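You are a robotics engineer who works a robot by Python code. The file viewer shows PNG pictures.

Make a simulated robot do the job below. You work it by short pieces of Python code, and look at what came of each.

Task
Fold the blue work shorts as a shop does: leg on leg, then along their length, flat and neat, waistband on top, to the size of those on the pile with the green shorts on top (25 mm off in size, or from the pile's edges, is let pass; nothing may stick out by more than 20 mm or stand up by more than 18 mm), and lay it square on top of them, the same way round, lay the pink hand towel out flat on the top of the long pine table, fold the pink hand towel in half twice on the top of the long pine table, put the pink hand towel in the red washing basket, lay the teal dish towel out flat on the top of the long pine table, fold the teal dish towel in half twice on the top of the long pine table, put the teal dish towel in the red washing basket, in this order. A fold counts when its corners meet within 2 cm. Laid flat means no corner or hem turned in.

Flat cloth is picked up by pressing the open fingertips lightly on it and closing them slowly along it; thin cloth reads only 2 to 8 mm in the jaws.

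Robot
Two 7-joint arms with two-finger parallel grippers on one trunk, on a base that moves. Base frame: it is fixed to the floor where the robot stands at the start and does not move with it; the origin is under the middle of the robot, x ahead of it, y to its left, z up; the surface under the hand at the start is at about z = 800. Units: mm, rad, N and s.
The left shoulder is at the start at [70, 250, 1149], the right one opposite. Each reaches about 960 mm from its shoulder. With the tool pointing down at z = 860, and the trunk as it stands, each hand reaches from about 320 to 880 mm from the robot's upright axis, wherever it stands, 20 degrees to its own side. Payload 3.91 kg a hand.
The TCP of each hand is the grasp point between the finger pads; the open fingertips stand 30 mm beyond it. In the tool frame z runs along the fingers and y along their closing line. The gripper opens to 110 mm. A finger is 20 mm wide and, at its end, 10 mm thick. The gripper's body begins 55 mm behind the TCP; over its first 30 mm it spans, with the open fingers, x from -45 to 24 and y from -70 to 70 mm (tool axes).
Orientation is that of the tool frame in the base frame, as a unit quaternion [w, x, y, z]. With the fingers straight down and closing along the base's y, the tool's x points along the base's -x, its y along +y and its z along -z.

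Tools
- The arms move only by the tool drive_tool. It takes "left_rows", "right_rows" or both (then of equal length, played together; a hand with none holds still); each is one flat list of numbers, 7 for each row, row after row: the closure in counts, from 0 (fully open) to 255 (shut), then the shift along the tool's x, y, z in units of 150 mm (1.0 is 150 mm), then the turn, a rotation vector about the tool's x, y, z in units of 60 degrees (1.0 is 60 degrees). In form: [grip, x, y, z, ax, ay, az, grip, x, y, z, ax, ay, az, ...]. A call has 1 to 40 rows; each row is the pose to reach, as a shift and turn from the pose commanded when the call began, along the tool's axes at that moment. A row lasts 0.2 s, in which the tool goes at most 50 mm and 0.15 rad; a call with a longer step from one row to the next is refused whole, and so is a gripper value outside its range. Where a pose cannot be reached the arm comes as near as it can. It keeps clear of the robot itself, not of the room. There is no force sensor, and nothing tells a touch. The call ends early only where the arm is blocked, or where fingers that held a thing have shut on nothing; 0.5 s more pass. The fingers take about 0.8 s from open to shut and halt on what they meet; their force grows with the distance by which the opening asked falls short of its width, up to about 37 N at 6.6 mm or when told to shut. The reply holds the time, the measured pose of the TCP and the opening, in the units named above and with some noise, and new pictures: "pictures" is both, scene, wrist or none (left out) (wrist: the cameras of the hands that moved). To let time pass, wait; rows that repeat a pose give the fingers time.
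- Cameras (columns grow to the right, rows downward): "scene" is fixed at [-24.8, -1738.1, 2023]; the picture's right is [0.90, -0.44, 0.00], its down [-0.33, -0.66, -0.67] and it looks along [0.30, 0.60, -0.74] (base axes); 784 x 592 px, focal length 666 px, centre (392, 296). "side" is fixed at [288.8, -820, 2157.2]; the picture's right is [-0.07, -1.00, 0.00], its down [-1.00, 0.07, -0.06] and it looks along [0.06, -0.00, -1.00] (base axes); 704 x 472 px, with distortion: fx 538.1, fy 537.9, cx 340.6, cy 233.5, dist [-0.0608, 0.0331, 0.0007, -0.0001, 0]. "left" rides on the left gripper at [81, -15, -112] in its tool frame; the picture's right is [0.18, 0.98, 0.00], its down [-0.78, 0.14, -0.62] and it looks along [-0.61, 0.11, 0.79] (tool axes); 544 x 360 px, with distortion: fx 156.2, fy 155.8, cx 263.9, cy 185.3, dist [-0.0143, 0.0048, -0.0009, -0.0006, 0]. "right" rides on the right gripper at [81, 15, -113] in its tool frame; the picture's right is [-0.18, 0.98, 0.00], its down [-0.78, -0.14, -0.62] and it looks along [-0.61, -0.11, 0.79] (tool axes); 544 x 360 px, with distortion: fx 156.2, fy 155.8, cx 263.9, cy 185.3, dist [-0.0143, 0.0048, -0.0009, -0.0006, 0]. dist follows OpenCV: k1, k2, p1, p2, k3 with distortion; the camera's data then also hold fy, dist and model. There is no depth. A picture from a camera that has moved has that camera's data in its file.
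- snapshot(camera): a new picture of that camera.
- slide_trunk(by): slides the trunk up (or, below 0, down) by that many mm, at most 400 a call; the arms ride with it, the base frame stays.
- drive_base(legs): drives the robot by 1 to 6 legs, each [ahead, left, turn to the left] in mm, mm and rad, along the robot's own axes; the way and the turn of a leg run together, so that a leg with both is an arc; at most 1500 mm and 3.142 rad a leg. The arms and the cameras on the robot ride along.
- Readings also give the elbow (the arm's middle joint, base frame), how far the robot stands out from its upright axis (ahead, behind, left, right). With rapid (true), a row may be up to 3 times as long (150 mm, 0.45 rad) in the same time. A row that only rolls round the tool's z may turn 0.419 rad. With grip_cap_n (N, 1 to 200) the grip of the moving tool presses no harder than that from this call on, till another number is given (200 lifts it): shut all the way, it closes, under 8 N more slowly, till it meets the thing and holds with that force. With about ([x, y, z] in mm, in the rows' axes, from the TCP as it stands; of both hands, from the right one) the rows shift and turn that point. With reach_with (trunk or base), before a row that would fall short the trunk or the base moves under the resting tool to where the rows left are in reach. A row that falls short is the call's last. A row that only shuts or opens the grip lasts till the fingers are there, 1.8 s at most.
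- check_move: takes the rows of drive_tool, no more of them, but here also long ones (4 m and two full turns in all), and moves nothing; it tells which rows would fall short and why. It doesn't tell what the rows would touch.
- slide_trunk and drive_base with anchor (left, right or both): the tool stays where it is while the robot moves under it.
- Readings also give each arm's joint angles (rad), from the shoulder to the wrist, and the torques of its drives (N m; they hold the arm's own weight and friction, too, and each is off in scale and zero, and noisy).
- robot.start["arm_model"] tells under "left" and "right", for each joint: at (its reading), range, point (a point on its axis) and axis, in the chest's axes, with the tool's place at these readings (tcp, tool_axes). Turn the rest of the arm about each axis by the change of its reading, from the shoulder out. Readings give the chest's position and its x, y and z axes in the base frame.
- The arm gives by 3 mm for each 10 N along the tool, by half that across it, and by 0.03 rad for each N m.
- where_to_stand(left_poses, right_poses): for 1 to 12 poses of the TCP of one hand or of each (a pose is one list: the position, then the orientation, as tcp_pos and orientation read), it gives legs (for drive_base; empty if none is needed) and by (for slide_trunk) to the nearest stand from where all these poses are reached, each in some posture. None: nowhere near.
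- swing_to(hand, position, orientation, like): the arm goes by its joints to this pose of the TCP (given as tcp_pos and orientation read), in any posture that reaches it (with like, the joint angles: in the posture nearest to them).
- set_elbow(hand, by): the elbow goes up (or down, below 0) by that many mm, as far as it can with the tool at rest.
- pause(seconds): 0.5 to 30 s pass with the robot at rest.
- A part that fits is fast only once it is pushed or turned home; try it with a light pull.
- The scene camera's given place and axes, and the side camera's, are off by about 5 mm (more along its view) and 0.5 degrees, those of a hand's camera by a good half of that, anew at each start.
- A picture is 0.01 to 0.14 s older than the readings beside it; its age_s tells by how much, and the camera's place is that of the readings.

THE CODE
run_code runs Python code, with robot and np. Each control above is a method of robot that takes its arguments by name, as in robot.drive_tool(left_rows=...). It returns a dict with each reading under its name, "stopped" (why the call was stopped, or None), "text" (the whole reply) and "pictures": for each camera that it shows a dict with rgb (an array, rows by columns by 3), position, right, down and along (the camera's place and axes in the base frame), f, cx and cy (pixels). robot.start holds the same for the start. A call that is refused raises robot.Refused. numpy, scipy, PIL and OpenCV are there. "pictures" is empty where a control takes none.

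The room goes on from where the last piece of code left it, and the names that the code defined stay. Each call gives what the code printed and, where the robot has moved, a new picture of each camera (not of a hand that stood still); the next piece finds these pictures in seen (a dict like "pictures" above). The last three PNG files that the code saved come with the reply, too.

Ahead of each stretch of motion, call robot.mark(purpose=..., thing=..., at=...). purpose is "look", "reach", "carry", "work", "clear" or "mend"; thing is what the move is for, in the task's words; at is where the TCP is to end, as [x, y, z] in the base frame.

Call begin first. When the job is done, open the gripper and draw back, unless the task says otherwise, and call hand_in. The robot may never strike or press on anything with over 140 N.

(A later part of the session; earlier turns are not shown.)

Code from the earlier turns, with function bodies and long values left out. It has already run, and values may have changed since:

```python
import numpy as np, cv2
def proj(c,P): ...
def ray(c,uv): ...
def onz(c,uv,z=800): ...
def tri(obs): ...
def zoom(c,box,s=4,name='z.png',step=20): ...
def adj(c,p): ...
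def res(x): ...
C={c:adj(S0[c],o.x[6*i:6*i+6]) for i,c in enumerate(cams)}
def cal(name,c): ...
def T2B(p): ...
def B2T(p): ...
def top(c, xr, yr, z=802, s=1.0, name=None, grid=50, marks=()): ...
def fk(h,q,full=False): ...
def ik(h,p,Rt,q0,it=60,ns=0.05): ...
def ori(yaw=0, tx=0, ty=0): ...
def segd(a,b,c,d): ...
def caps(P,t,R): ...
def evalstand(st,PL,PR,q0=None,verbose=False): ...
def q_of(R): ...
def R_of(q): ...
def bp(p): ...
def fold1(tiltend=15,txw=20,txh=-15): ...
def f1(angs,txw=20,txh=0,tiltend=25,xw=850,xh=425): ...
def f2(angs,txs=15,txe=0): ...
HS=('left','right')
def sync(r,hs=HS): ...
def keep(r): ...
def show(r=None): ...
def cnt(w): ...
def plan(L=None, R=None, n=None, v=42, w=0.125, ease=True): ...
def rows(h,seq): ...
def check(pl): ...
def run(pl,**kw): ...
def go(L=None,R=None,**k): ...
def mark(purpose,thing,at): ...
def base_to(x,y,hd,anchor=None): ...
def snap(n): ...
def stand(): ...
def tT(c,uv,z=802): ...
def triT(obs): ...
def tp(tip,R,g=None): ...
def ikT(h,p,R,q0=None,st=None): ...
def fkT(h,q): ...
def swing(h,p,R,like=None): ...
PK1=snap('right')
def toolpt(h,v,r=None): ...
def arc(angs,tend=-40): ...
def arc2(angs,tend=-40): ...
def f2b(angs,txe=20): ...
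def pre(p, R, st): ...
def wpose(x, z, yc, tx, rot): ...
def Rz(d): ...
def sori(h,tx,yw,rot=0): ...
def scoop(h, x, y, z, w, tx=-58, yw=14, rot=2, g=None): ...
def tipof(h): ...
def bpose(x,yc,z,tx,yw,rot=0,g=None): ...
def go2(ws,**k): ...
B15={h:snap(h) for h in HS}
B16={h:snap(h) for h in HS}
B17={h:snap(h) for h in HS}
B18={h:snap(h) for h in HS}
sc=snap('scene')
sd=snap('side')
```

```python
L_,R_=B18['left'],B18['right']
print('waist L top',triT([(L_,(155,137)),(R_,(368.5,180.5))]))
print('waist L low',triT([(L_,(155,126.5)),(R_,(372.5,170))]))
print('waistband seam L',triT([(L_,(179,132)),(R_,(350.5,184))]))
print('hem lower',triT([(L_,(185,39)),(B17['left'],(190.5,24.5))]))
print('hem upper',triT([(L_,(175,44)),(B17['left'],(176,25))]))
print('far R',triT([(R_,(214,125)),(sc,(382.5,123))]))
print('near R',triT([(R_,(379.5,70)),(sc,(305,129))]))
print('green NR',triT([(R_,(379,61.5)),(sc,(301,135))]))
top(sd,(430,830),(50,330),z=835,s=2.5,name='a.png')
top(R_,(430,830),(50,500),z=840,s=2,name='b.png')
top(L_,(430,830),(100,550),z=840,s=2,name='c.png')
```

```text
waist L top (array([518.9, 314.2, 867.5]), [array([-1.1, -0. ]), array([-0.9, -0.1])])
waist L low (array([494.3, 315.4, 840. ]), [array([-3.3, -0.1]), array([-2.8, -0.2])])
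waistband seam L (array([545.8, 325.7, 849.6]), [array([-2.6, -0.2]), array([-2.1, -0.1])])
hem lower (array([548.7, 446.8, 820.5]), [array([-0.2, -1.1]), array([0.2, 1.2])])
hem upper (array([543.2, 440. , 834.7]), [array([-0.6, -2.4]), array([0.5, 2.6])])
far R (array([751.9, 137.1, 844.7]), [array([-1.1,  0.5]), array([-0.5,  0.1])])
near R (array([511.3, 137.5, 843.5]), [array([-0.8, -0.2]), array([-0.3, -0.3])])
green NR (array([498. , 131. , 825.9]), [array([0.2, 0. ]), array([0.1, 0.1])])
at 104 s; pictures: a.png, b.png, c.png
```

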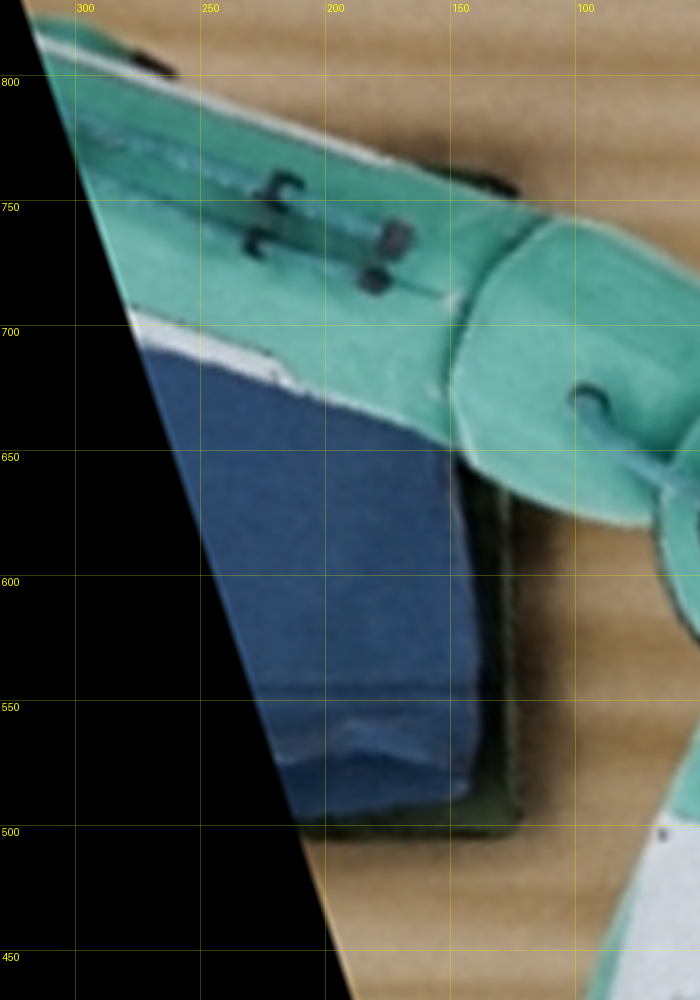

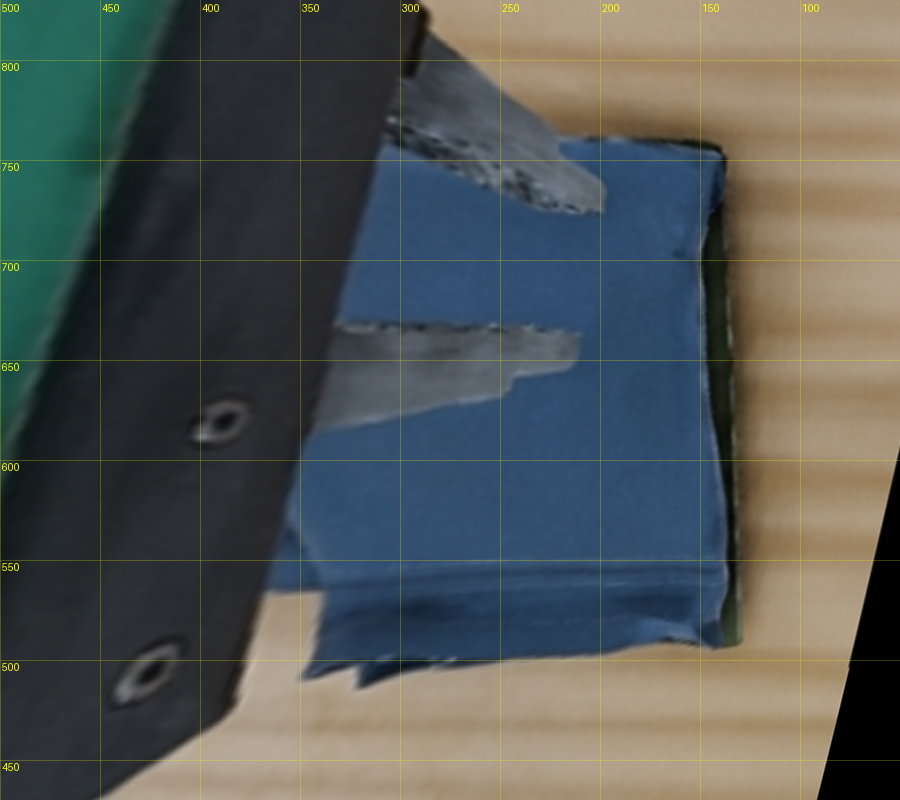

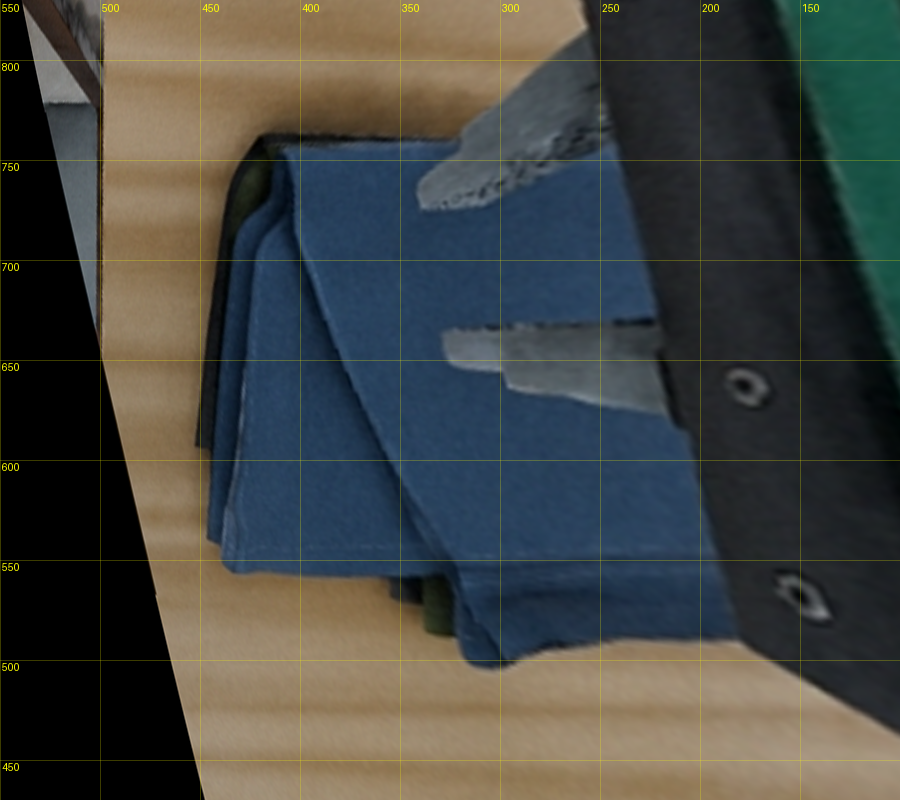

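```python
PL_=ori(-90,0,-10);PR_=ori(90,0,10)
mark('work','blue work shorts',[508,305,858])
def pr(x,z,g=0,yl=300,yr=182): return tp([x,yl,z],PL_,g),tp([x+6,yr,z-2],PR_,g)
go2([pr(560,905,0,325,175),pr(528,876),pr(515,856),pr(510,831),pr(510,831)],n=[5,3,3,4,4]); show()
B19={h:snap(h) for h in HS}
zoom(B19['left'],(150,60,400,220),4,'b.png',10)
zoom(B19['right'],(150,60,400,220),4,'c.png',10)
```

```text
left [510.4 305.  866.3] dev [ 0.4 -0.2  5.8] rot [-0.  -0.5  0.1] w 0.0 q [ 1.4   0.72 -1.69  2.26  1.34 -1.3  -0.11] tq [12.6  1.2  1.6  2.  -0.   0.2 -0. ] el [ 447.  701. 1094.]
right [518.4 178.1 866.1] dev [2.4 1.3 7.6] rot [ 0.3 -0.8 -0.3] w 0.0 q [ 1.42  0.51 -1.71  2.2   1.28 -1.3   0.24] tq [12.4  1.   0.8  2.   0.7 -0.2  0.1] el [ 578. -218. 1094.]
t 108.0 stopped None base [115. 168.] 5.3 chest z 1148.9
at 108 s; pictures: scene, right, left, side, b.png, c.png
```

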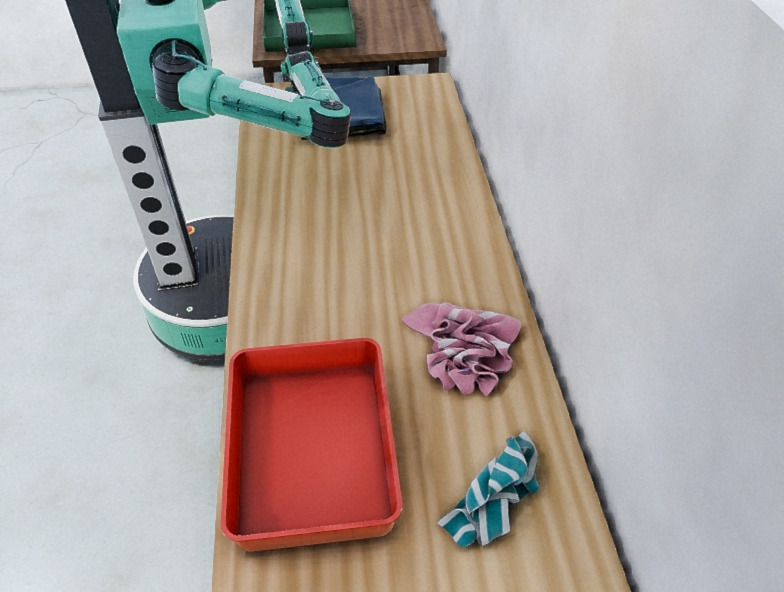

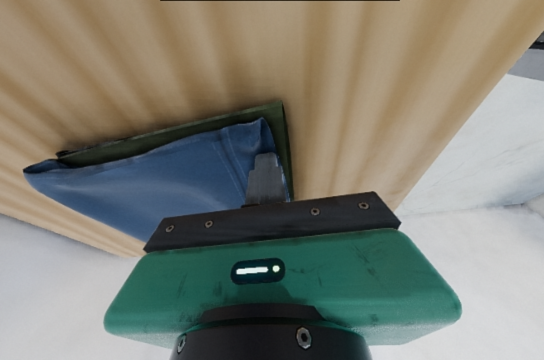

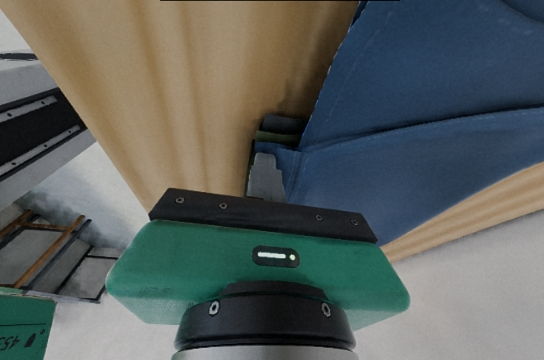

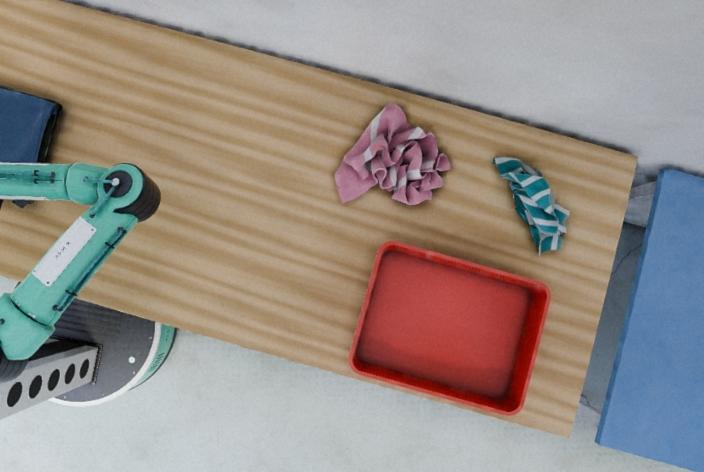

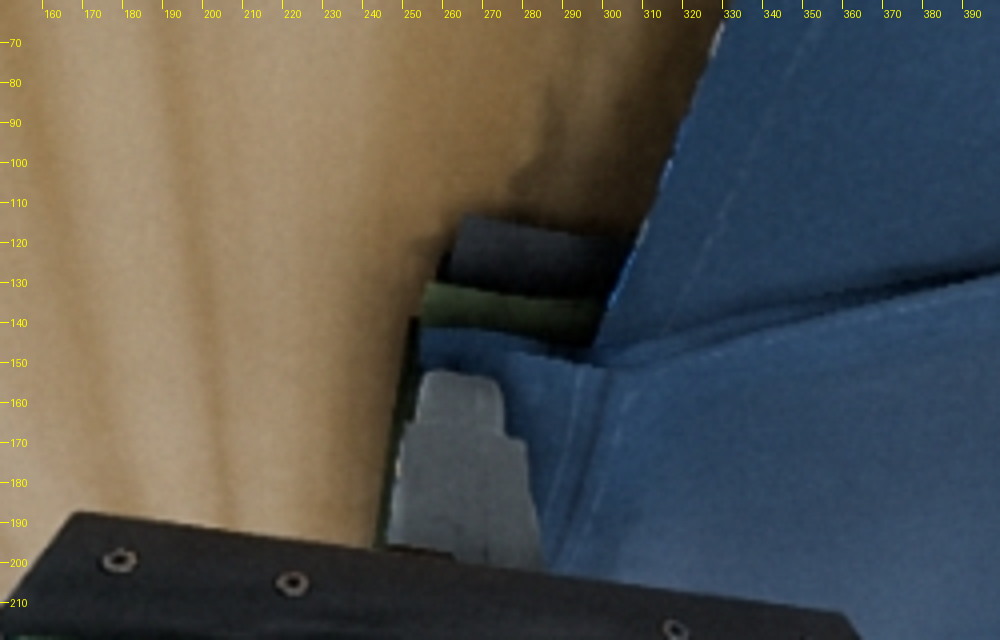

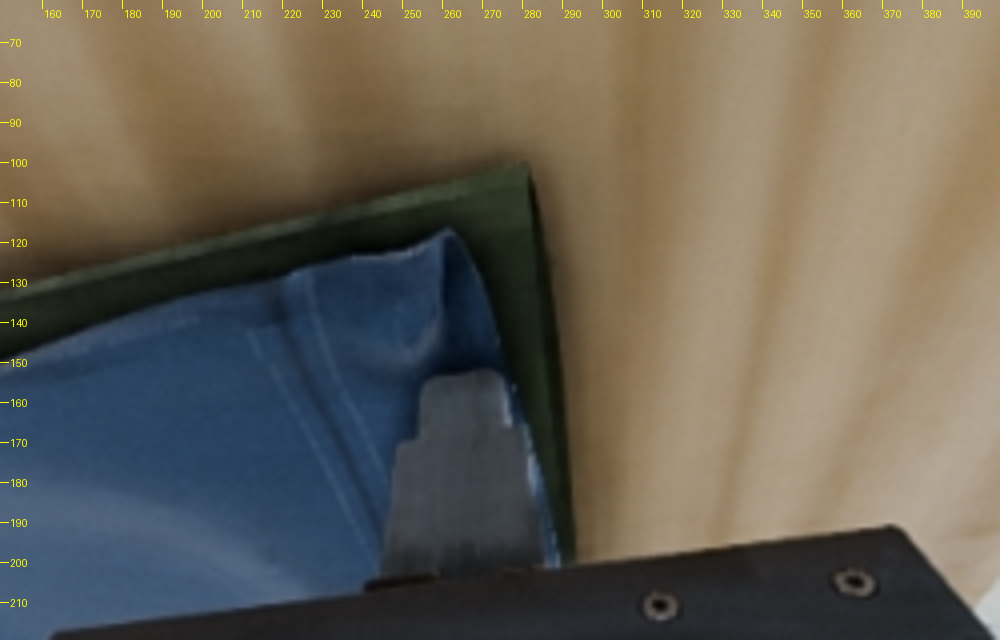

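```python
mark('clear','blue work shorts',[520,310,935])
go2([pr(511,860),pr(520,905,0,305,178)],n=[3,3]); show()
B20={h:snap(h) for h in HS}
zoom(B20['left'],(170,60,420,220),5,'b.png',10)
zoom(B20['right'],(120,60,370,220),5,'c.png',10)
```

```text
left [519.1 310.6 934.3] dev [-0.9  0.4 -0.2] rot [-0.1  0.   0.1] w 0.0 q [ 1.52  0.74 -1.6   2.27  1.52 -1.37 -0.13] tq [17.8  0.7  6.8  1.2 -0.5  0.6 -0. ] el [ 446.  707. 1134.]
right [527.6 174.5 932.1] dev [ 1.6  1.7 -0.4] rot [-0.  -0.  -0.2] w 0.0 q [ 1.53  0.53 -1.62  2.22  1.46 -1.36  0.22] tq [19.3  0.5  9.   1.8 -0.3  0.1  0. ] el [ 579. -225. 1135.]
t 110.3 stopped None base [115. 168.] 5.3 chest z 1149.2
at 110 s; pictures: scene, right, left, side, b.png, c.png
```

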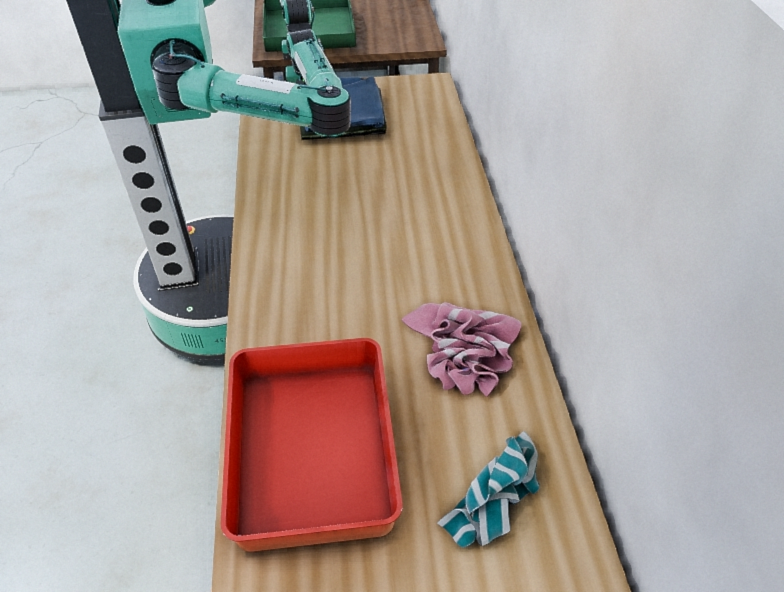

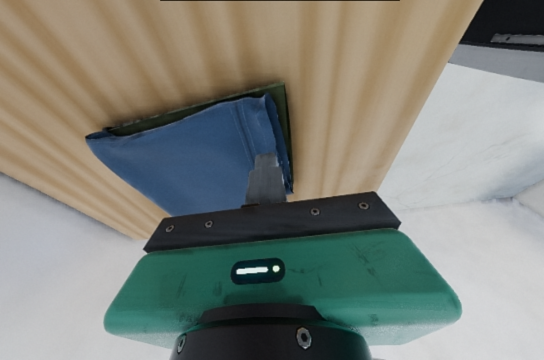

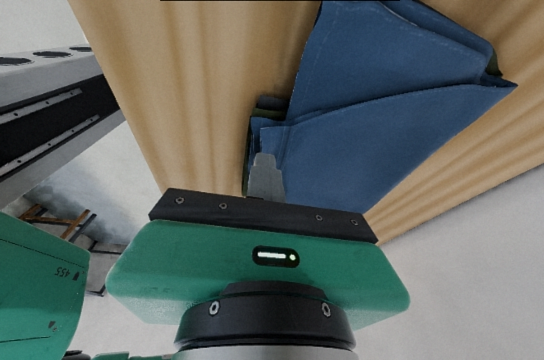

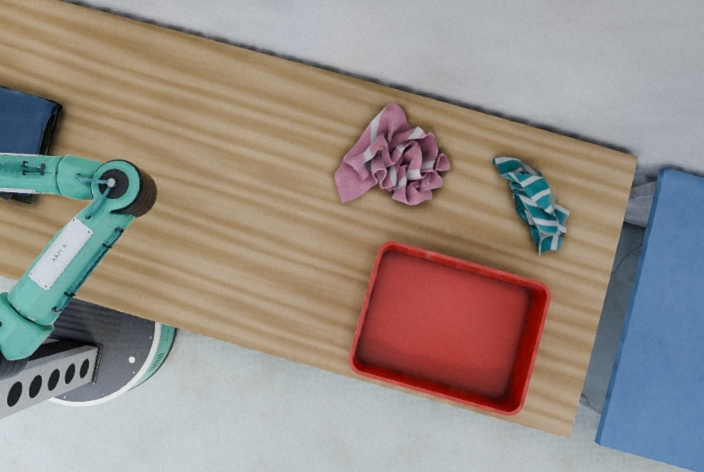

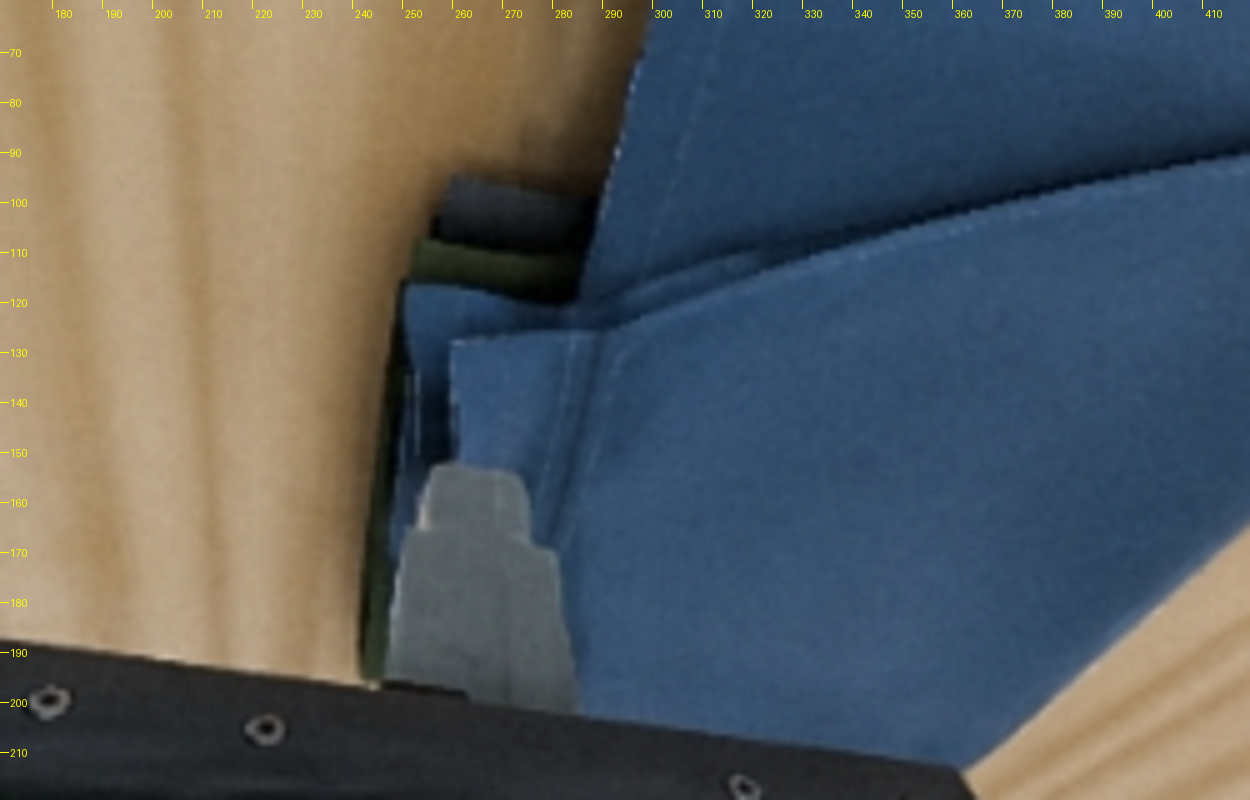

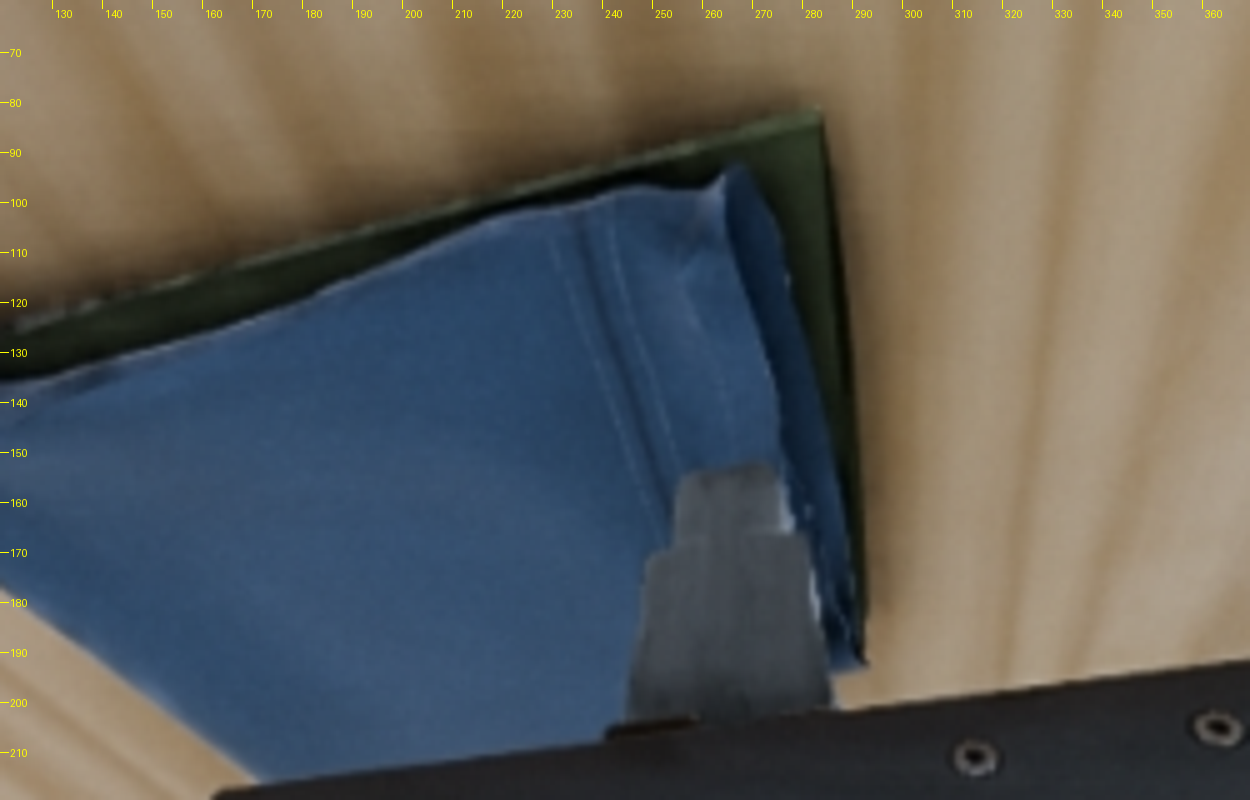

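```python
def avg(n,k=6):
    cs=[snap(n) for i in range(k)]; c=dict(cs[0]); c['rgb']=np.mean([x['rgb'] for x in cs],0).round().astype(np.uint8); return c
sd=avg('side');sc=avg('scene')
print([tT(B20['left'],(259.5,127.5),z).round() for z in(835,845,855,865)],tT(B19['left'],(254,141.5),836).round(),tT(B19['left'],(299,151),840).round())
top(sd,(680,1020),(-900,-560),z=820,s=3,name='a.png')
top(sc,(680,1020),(-900,-560),z=820,s=3,name='b.png')
top(PK1,(680,1020),(-900,-560),z=820,s=3,name='c.png')
```

```text
[array([510., 308., 835.]), array([510., 313., 845.]), array([510., 319., 855.]), array([509., 324., 865.])] [497. 324. 836.] [539. 325. 840.]
at 110 s; pictures: a.png, b.png, c.png
```

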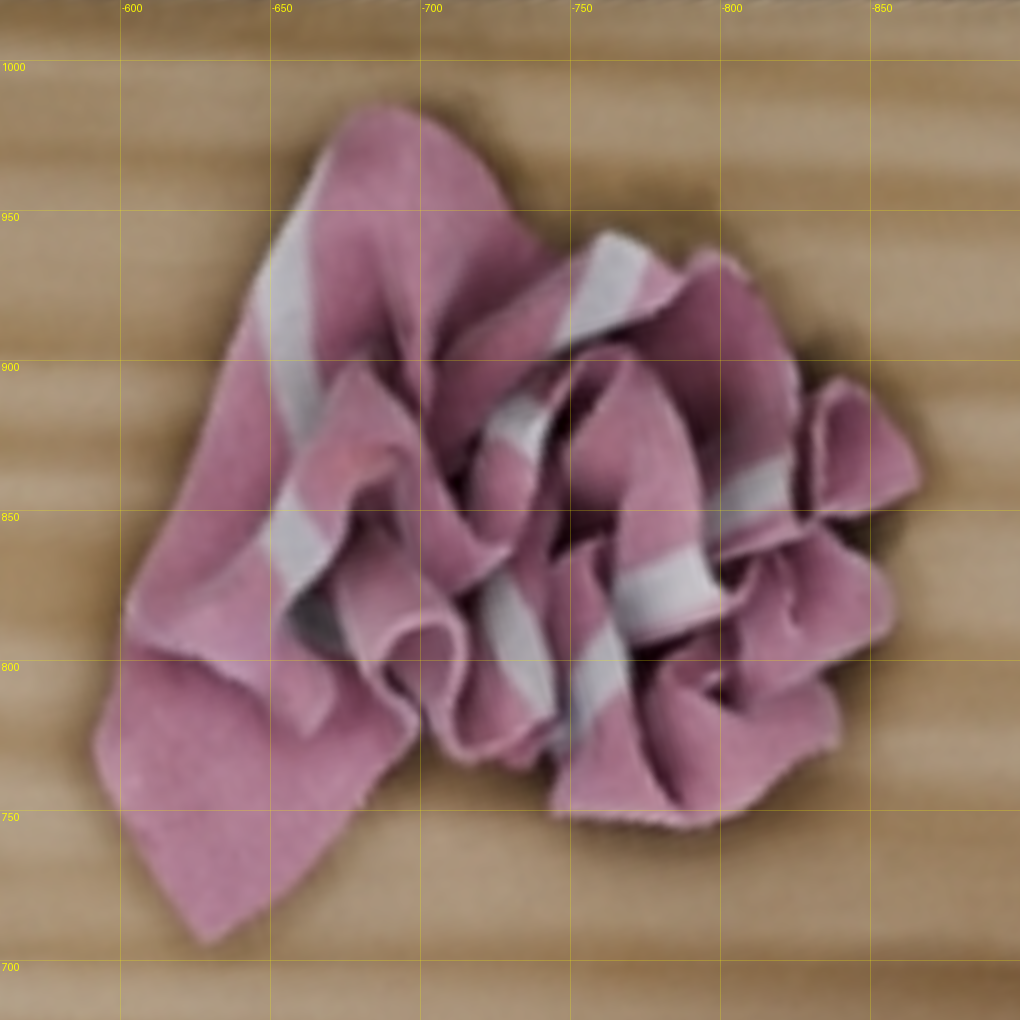

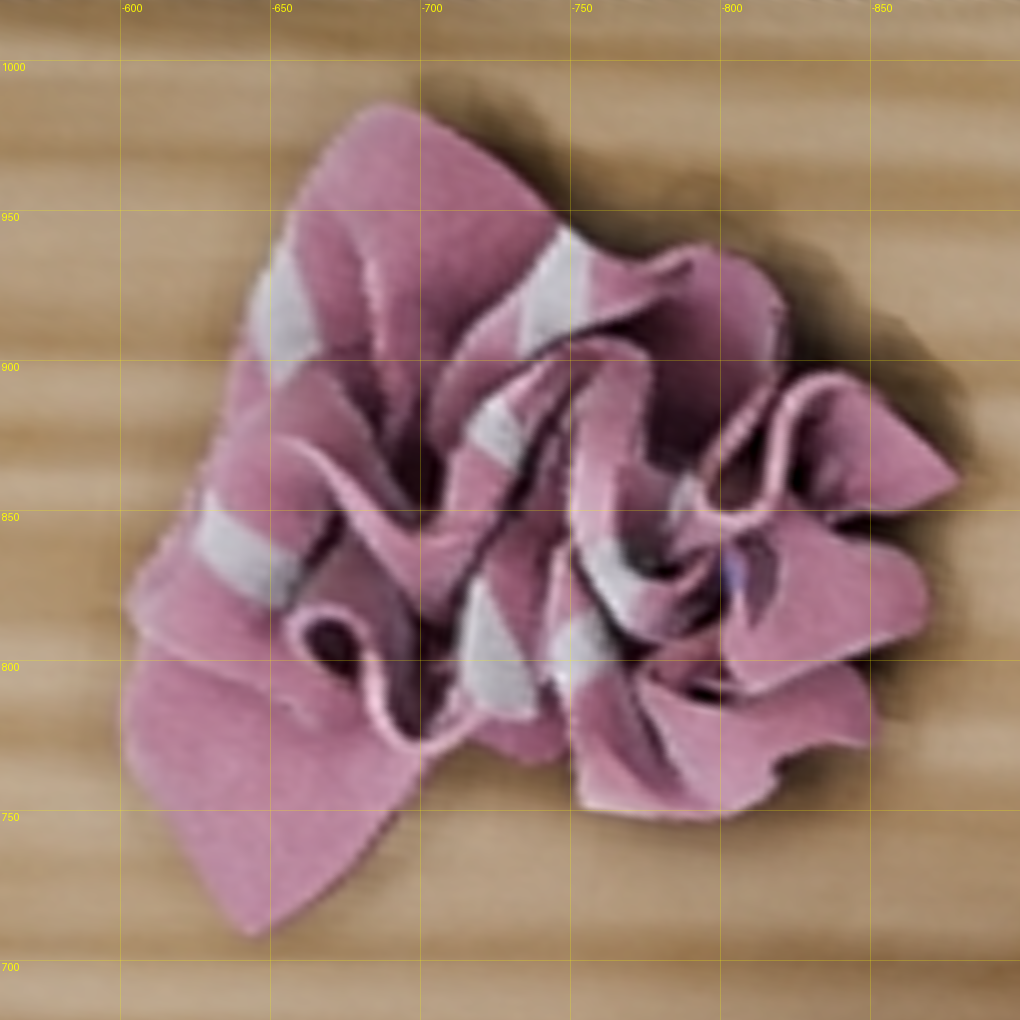

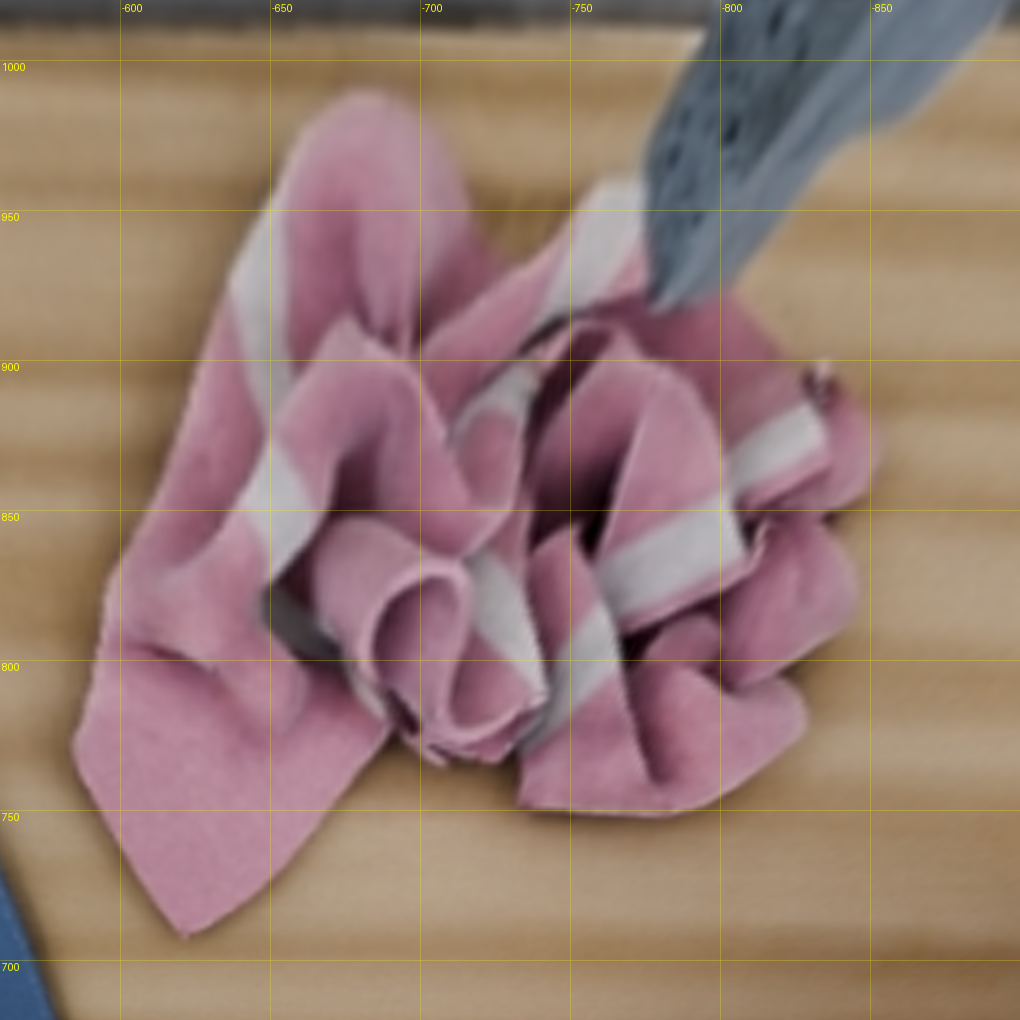

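```python
mark('look','blue work shorts',[526,173,932])
go(L=[(None,None,50)],R=[(None,None,70)],n=[1]); 
B21={h:avg(h,4) for h in HS}
zoom(B21['left'],(220,90,340,205),9,'b.png',10)
zoom(B21['right'],(200,80,330,210),8,'c.png',10)
```

```text
at 111 s; pictures: scene, right, left, side, b.png, c.png
```

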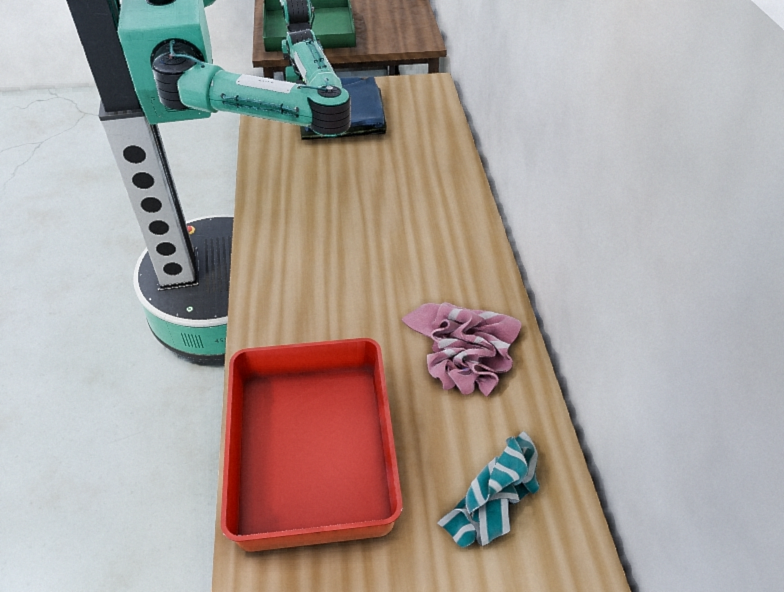

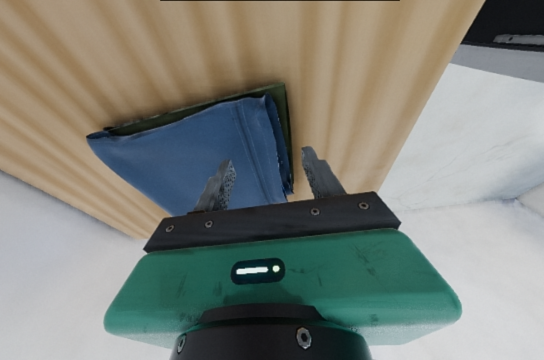

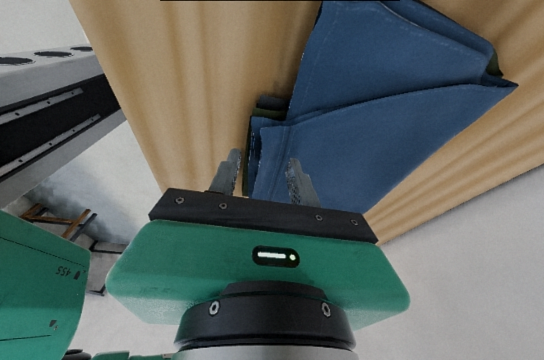

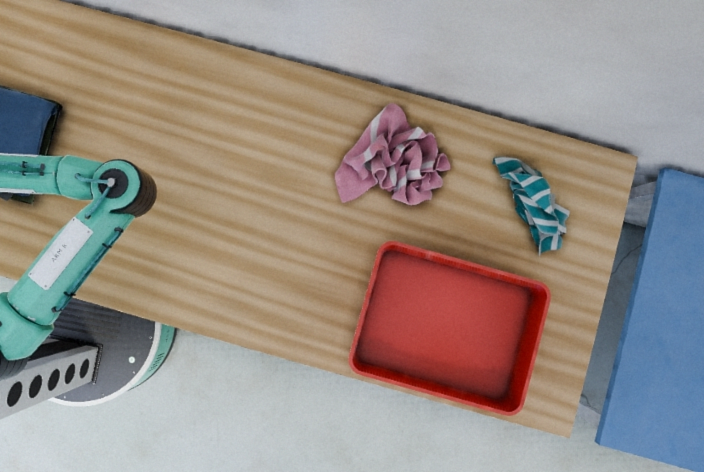

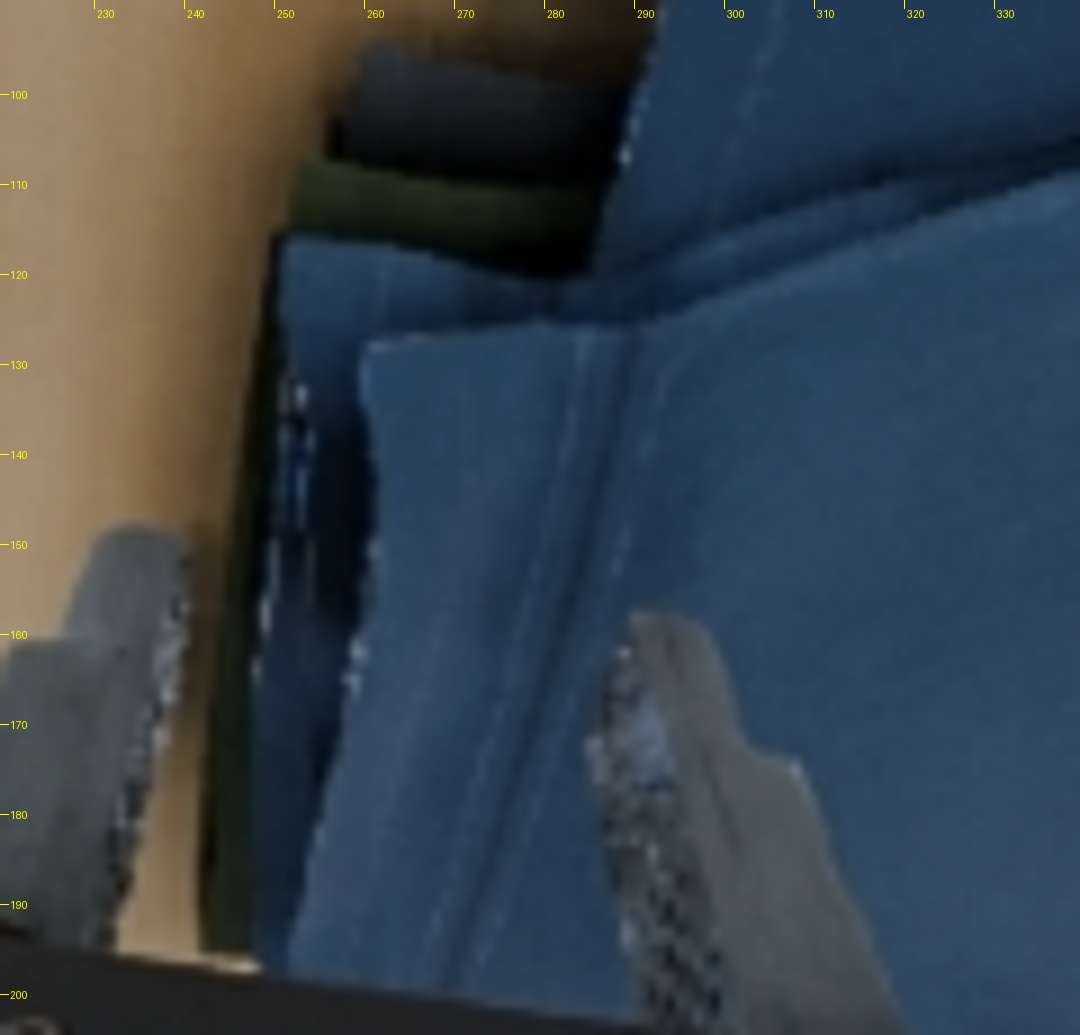

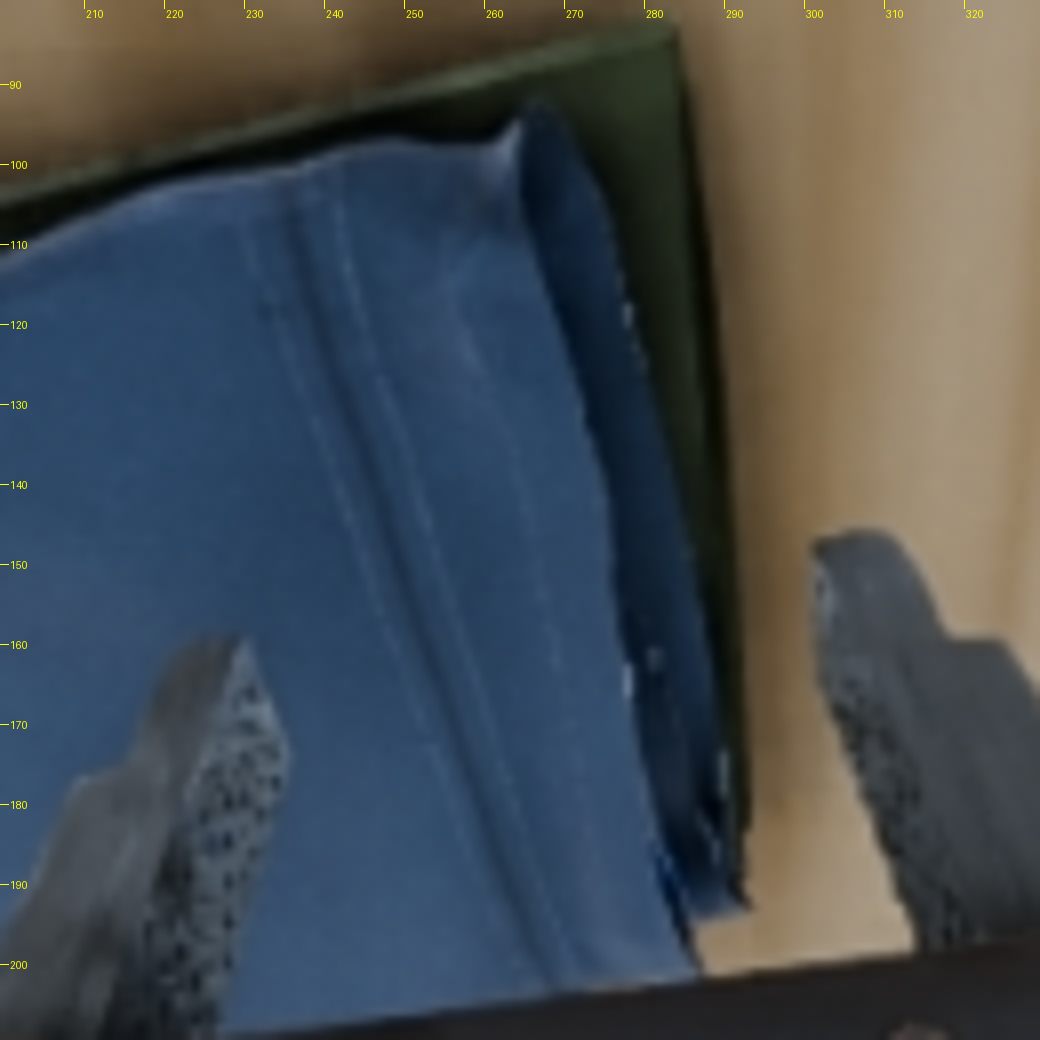

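```python
L_,R_=B21['left'],B21['right']
for z in(845,850,855,860,865): print(z,proj(R_,onz(L_,(259.5,127.5),z)).round(1),proj(R_,onz(L_,(289.5,126),z)).round(1))
print('low corner',triT([(L_,(250.5,116)),(R_,(293,192.5))]))
print('speck',triT([(L_,(258.8,164)),(R_,(277.8,164.5))]))
print('speck low',triT([(L_,(252.5,140)),(R_,(287,184))]))
print('far R',triT([(R_,(86,137)),(B18['right'],(214,125))]))
print('far L',triT([(L_,(517.5,86)),(B18['left'],(319,120))]))
print('shoulder L',triT([(L_,(474,85)),(B18['left'],(291,115.3))]))
print('hem upper',triT([(B18['left'],(173,48)),(B17['left'],(171,30))]))
zoom(L_,(380,0,544,130),7,'a.png',10); zoom(R_,(70,90,230,190),7,'b.png',10)
```

```text
845 [285.1 195.4] [267.  200.7]
850 [285.6 198.3] [267.9 203.4]
855 [286.1 201.2] [268.7 206.1]
860 [286.6 204.2] [269.6 208.9]
865 [287.1 207.2] [270.5 211.6]
low corner (array([495. , 320.7, 834.5]), [array([-1.2, -0.2]), array([-0.7,  0.1])])
speck (array([516.9, 244. , 833.8]), [array([-1.3, -0.2]), array([-1.3,  0.3])])
speck low (array([503.4, 289.3, 838.2]), [array([0.1, 0. ]), array([ 0.1, -0. ])])
far R (array([750.1, 138. , 845.3]), [array([-0.9, -0.8]), array([0.4, 0.8])])
far L (array([751.8, 408.3, 848.2]), [array([ 2. , -2.2]), array([-0.4,  1.3])])
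shoulder L (array([714.1, 402.1, 845.5]), [array([ 1.5, -2.1]), array([-0.3,  1.3])])
hem upper (array([544.8, 435.2, 841.7]), [array([-0.4, -1.7]), array([0.4, 1.9])])
at 111 s; pictures: a.png, b.png
```

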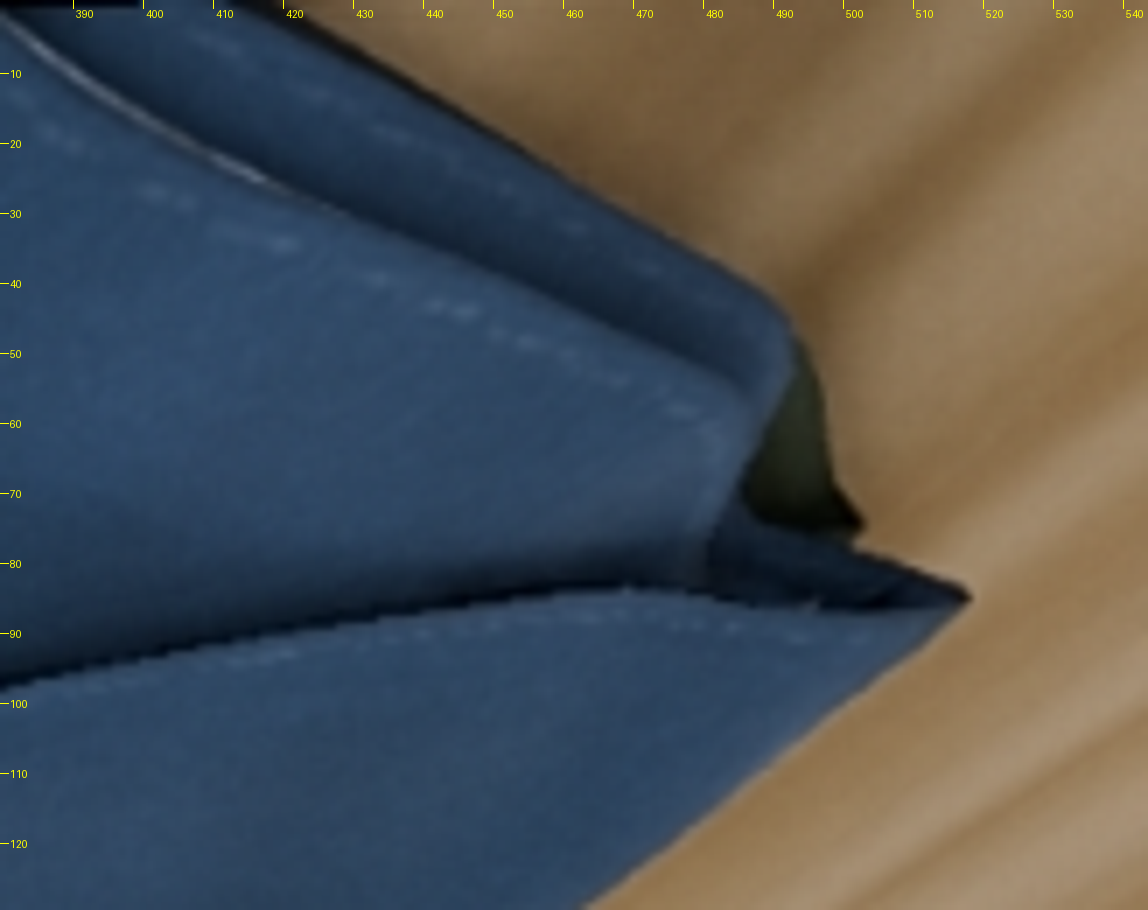

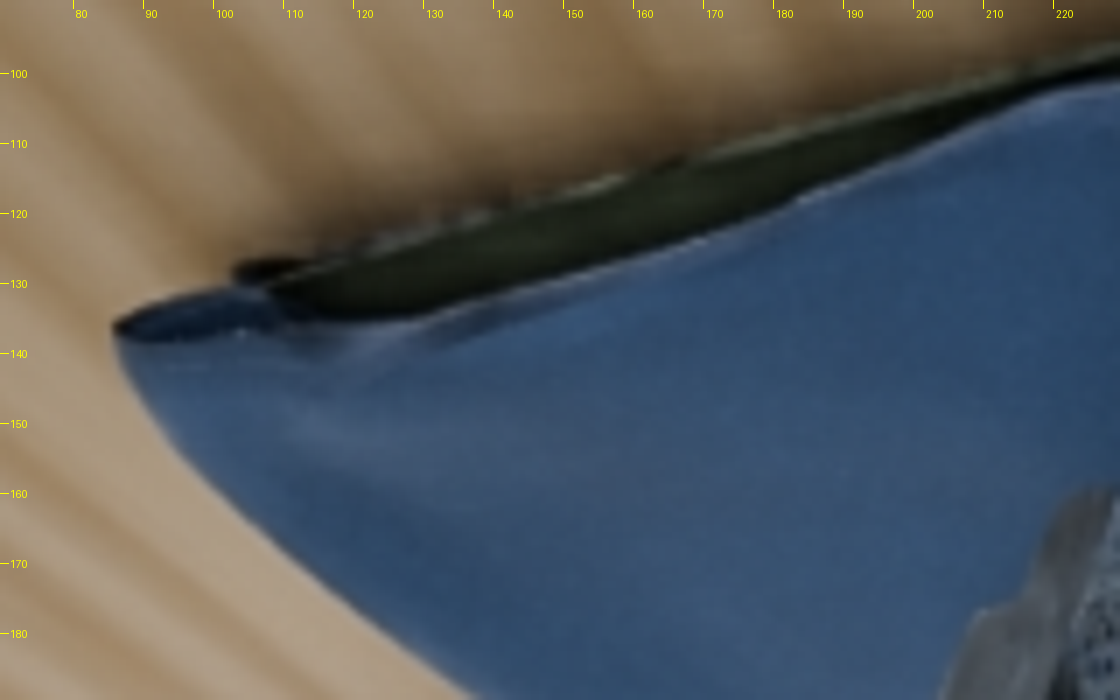

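```python
top(L_,(460,600),(110,370),z=845,s=4,name='a.png',grid=20)
top(R_,(460,600),(110,370),z=845,s=4,name='b.png',grid=20)
print(B2T(L_['position']),B2T(R_['position']))
```

```text
[ 504.00541101  411.5793917  1031.5       ] [ 511.68101112   76.08017387 1029.5       ]
at 111 s; pictures: a.png, b.png
```

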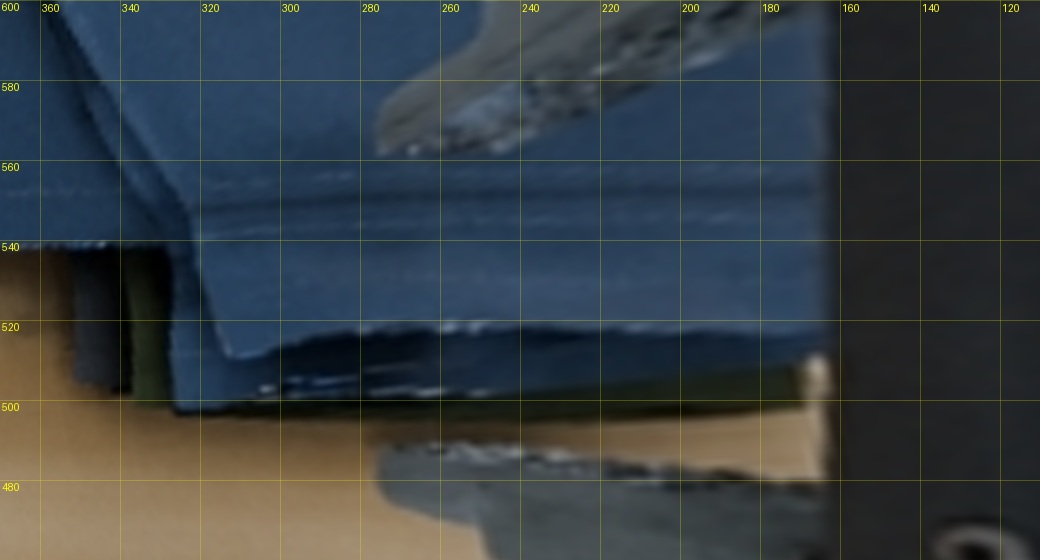

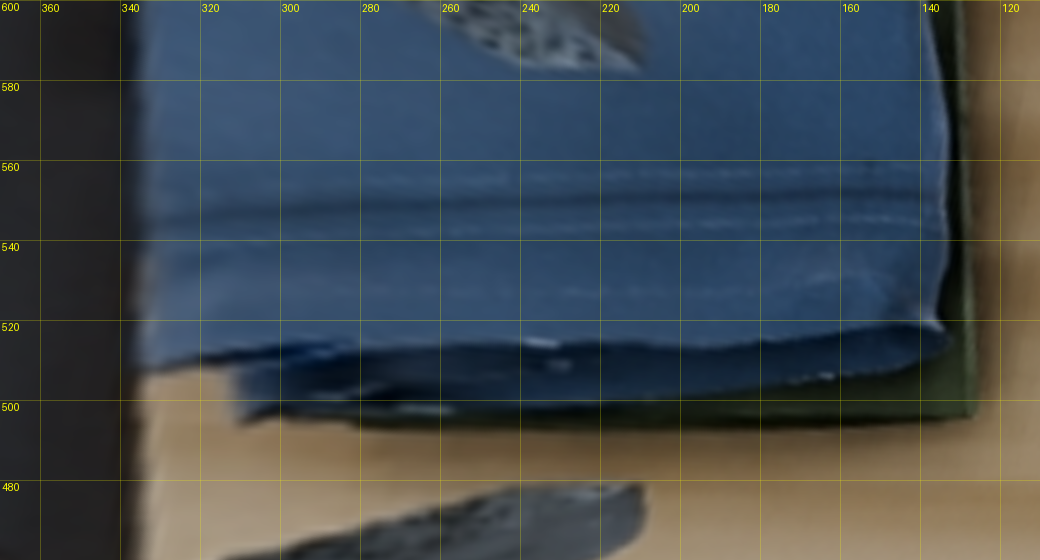

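```python
QL=ori(-90,8,-16);QR=ori(90,8,16)
def pq(dx,z,g=None): return tp([532+dx,295,z],QL,g),tp([534+dx,203,z],QR,g)
mark('mend','blue work shorts',[528,303,868])
go2([pq(12,872,38),pq(5,852),pq(0,839)],n=[5,3,3]); show()
B22={h:snap(h) for h in HS}
zoom(B22['left'],(200,100,340,205),7,'b.png',10)
zoom(B22['right'],(190,100,330,205),7,'c.png',10)
```

```text
left [528.1 304.2 870.1] dev [0.3 1.  2.6] rot [-0.2 -0.3 -0.2] w 37.1 q [ 1.38  0.78 -1.68  2.29  1.2  -1.18 -0.11] tq [13.   2.2  3.5  3.2  0.1  0.  -0.1] el [ 429.  718. 1091.]
right [532.6 196.2 869.9] dev [2.7 1.5 2.4] rot [ 0.3 -0.5  0.1] w 38.1 q [ 1.4   0.51 -1.71  2.23  1.09 -1.25  0.3 ] tq [16.   1.3  5.6  3.7  0.8 -0.1  0. ] el [ 577. -219. 1087.]
t 113.8 stopped None base [115. 168.] 5.3 chest z 1149.2
at 114 s; pictures: scene, right, left, side, b.png, c.png
```

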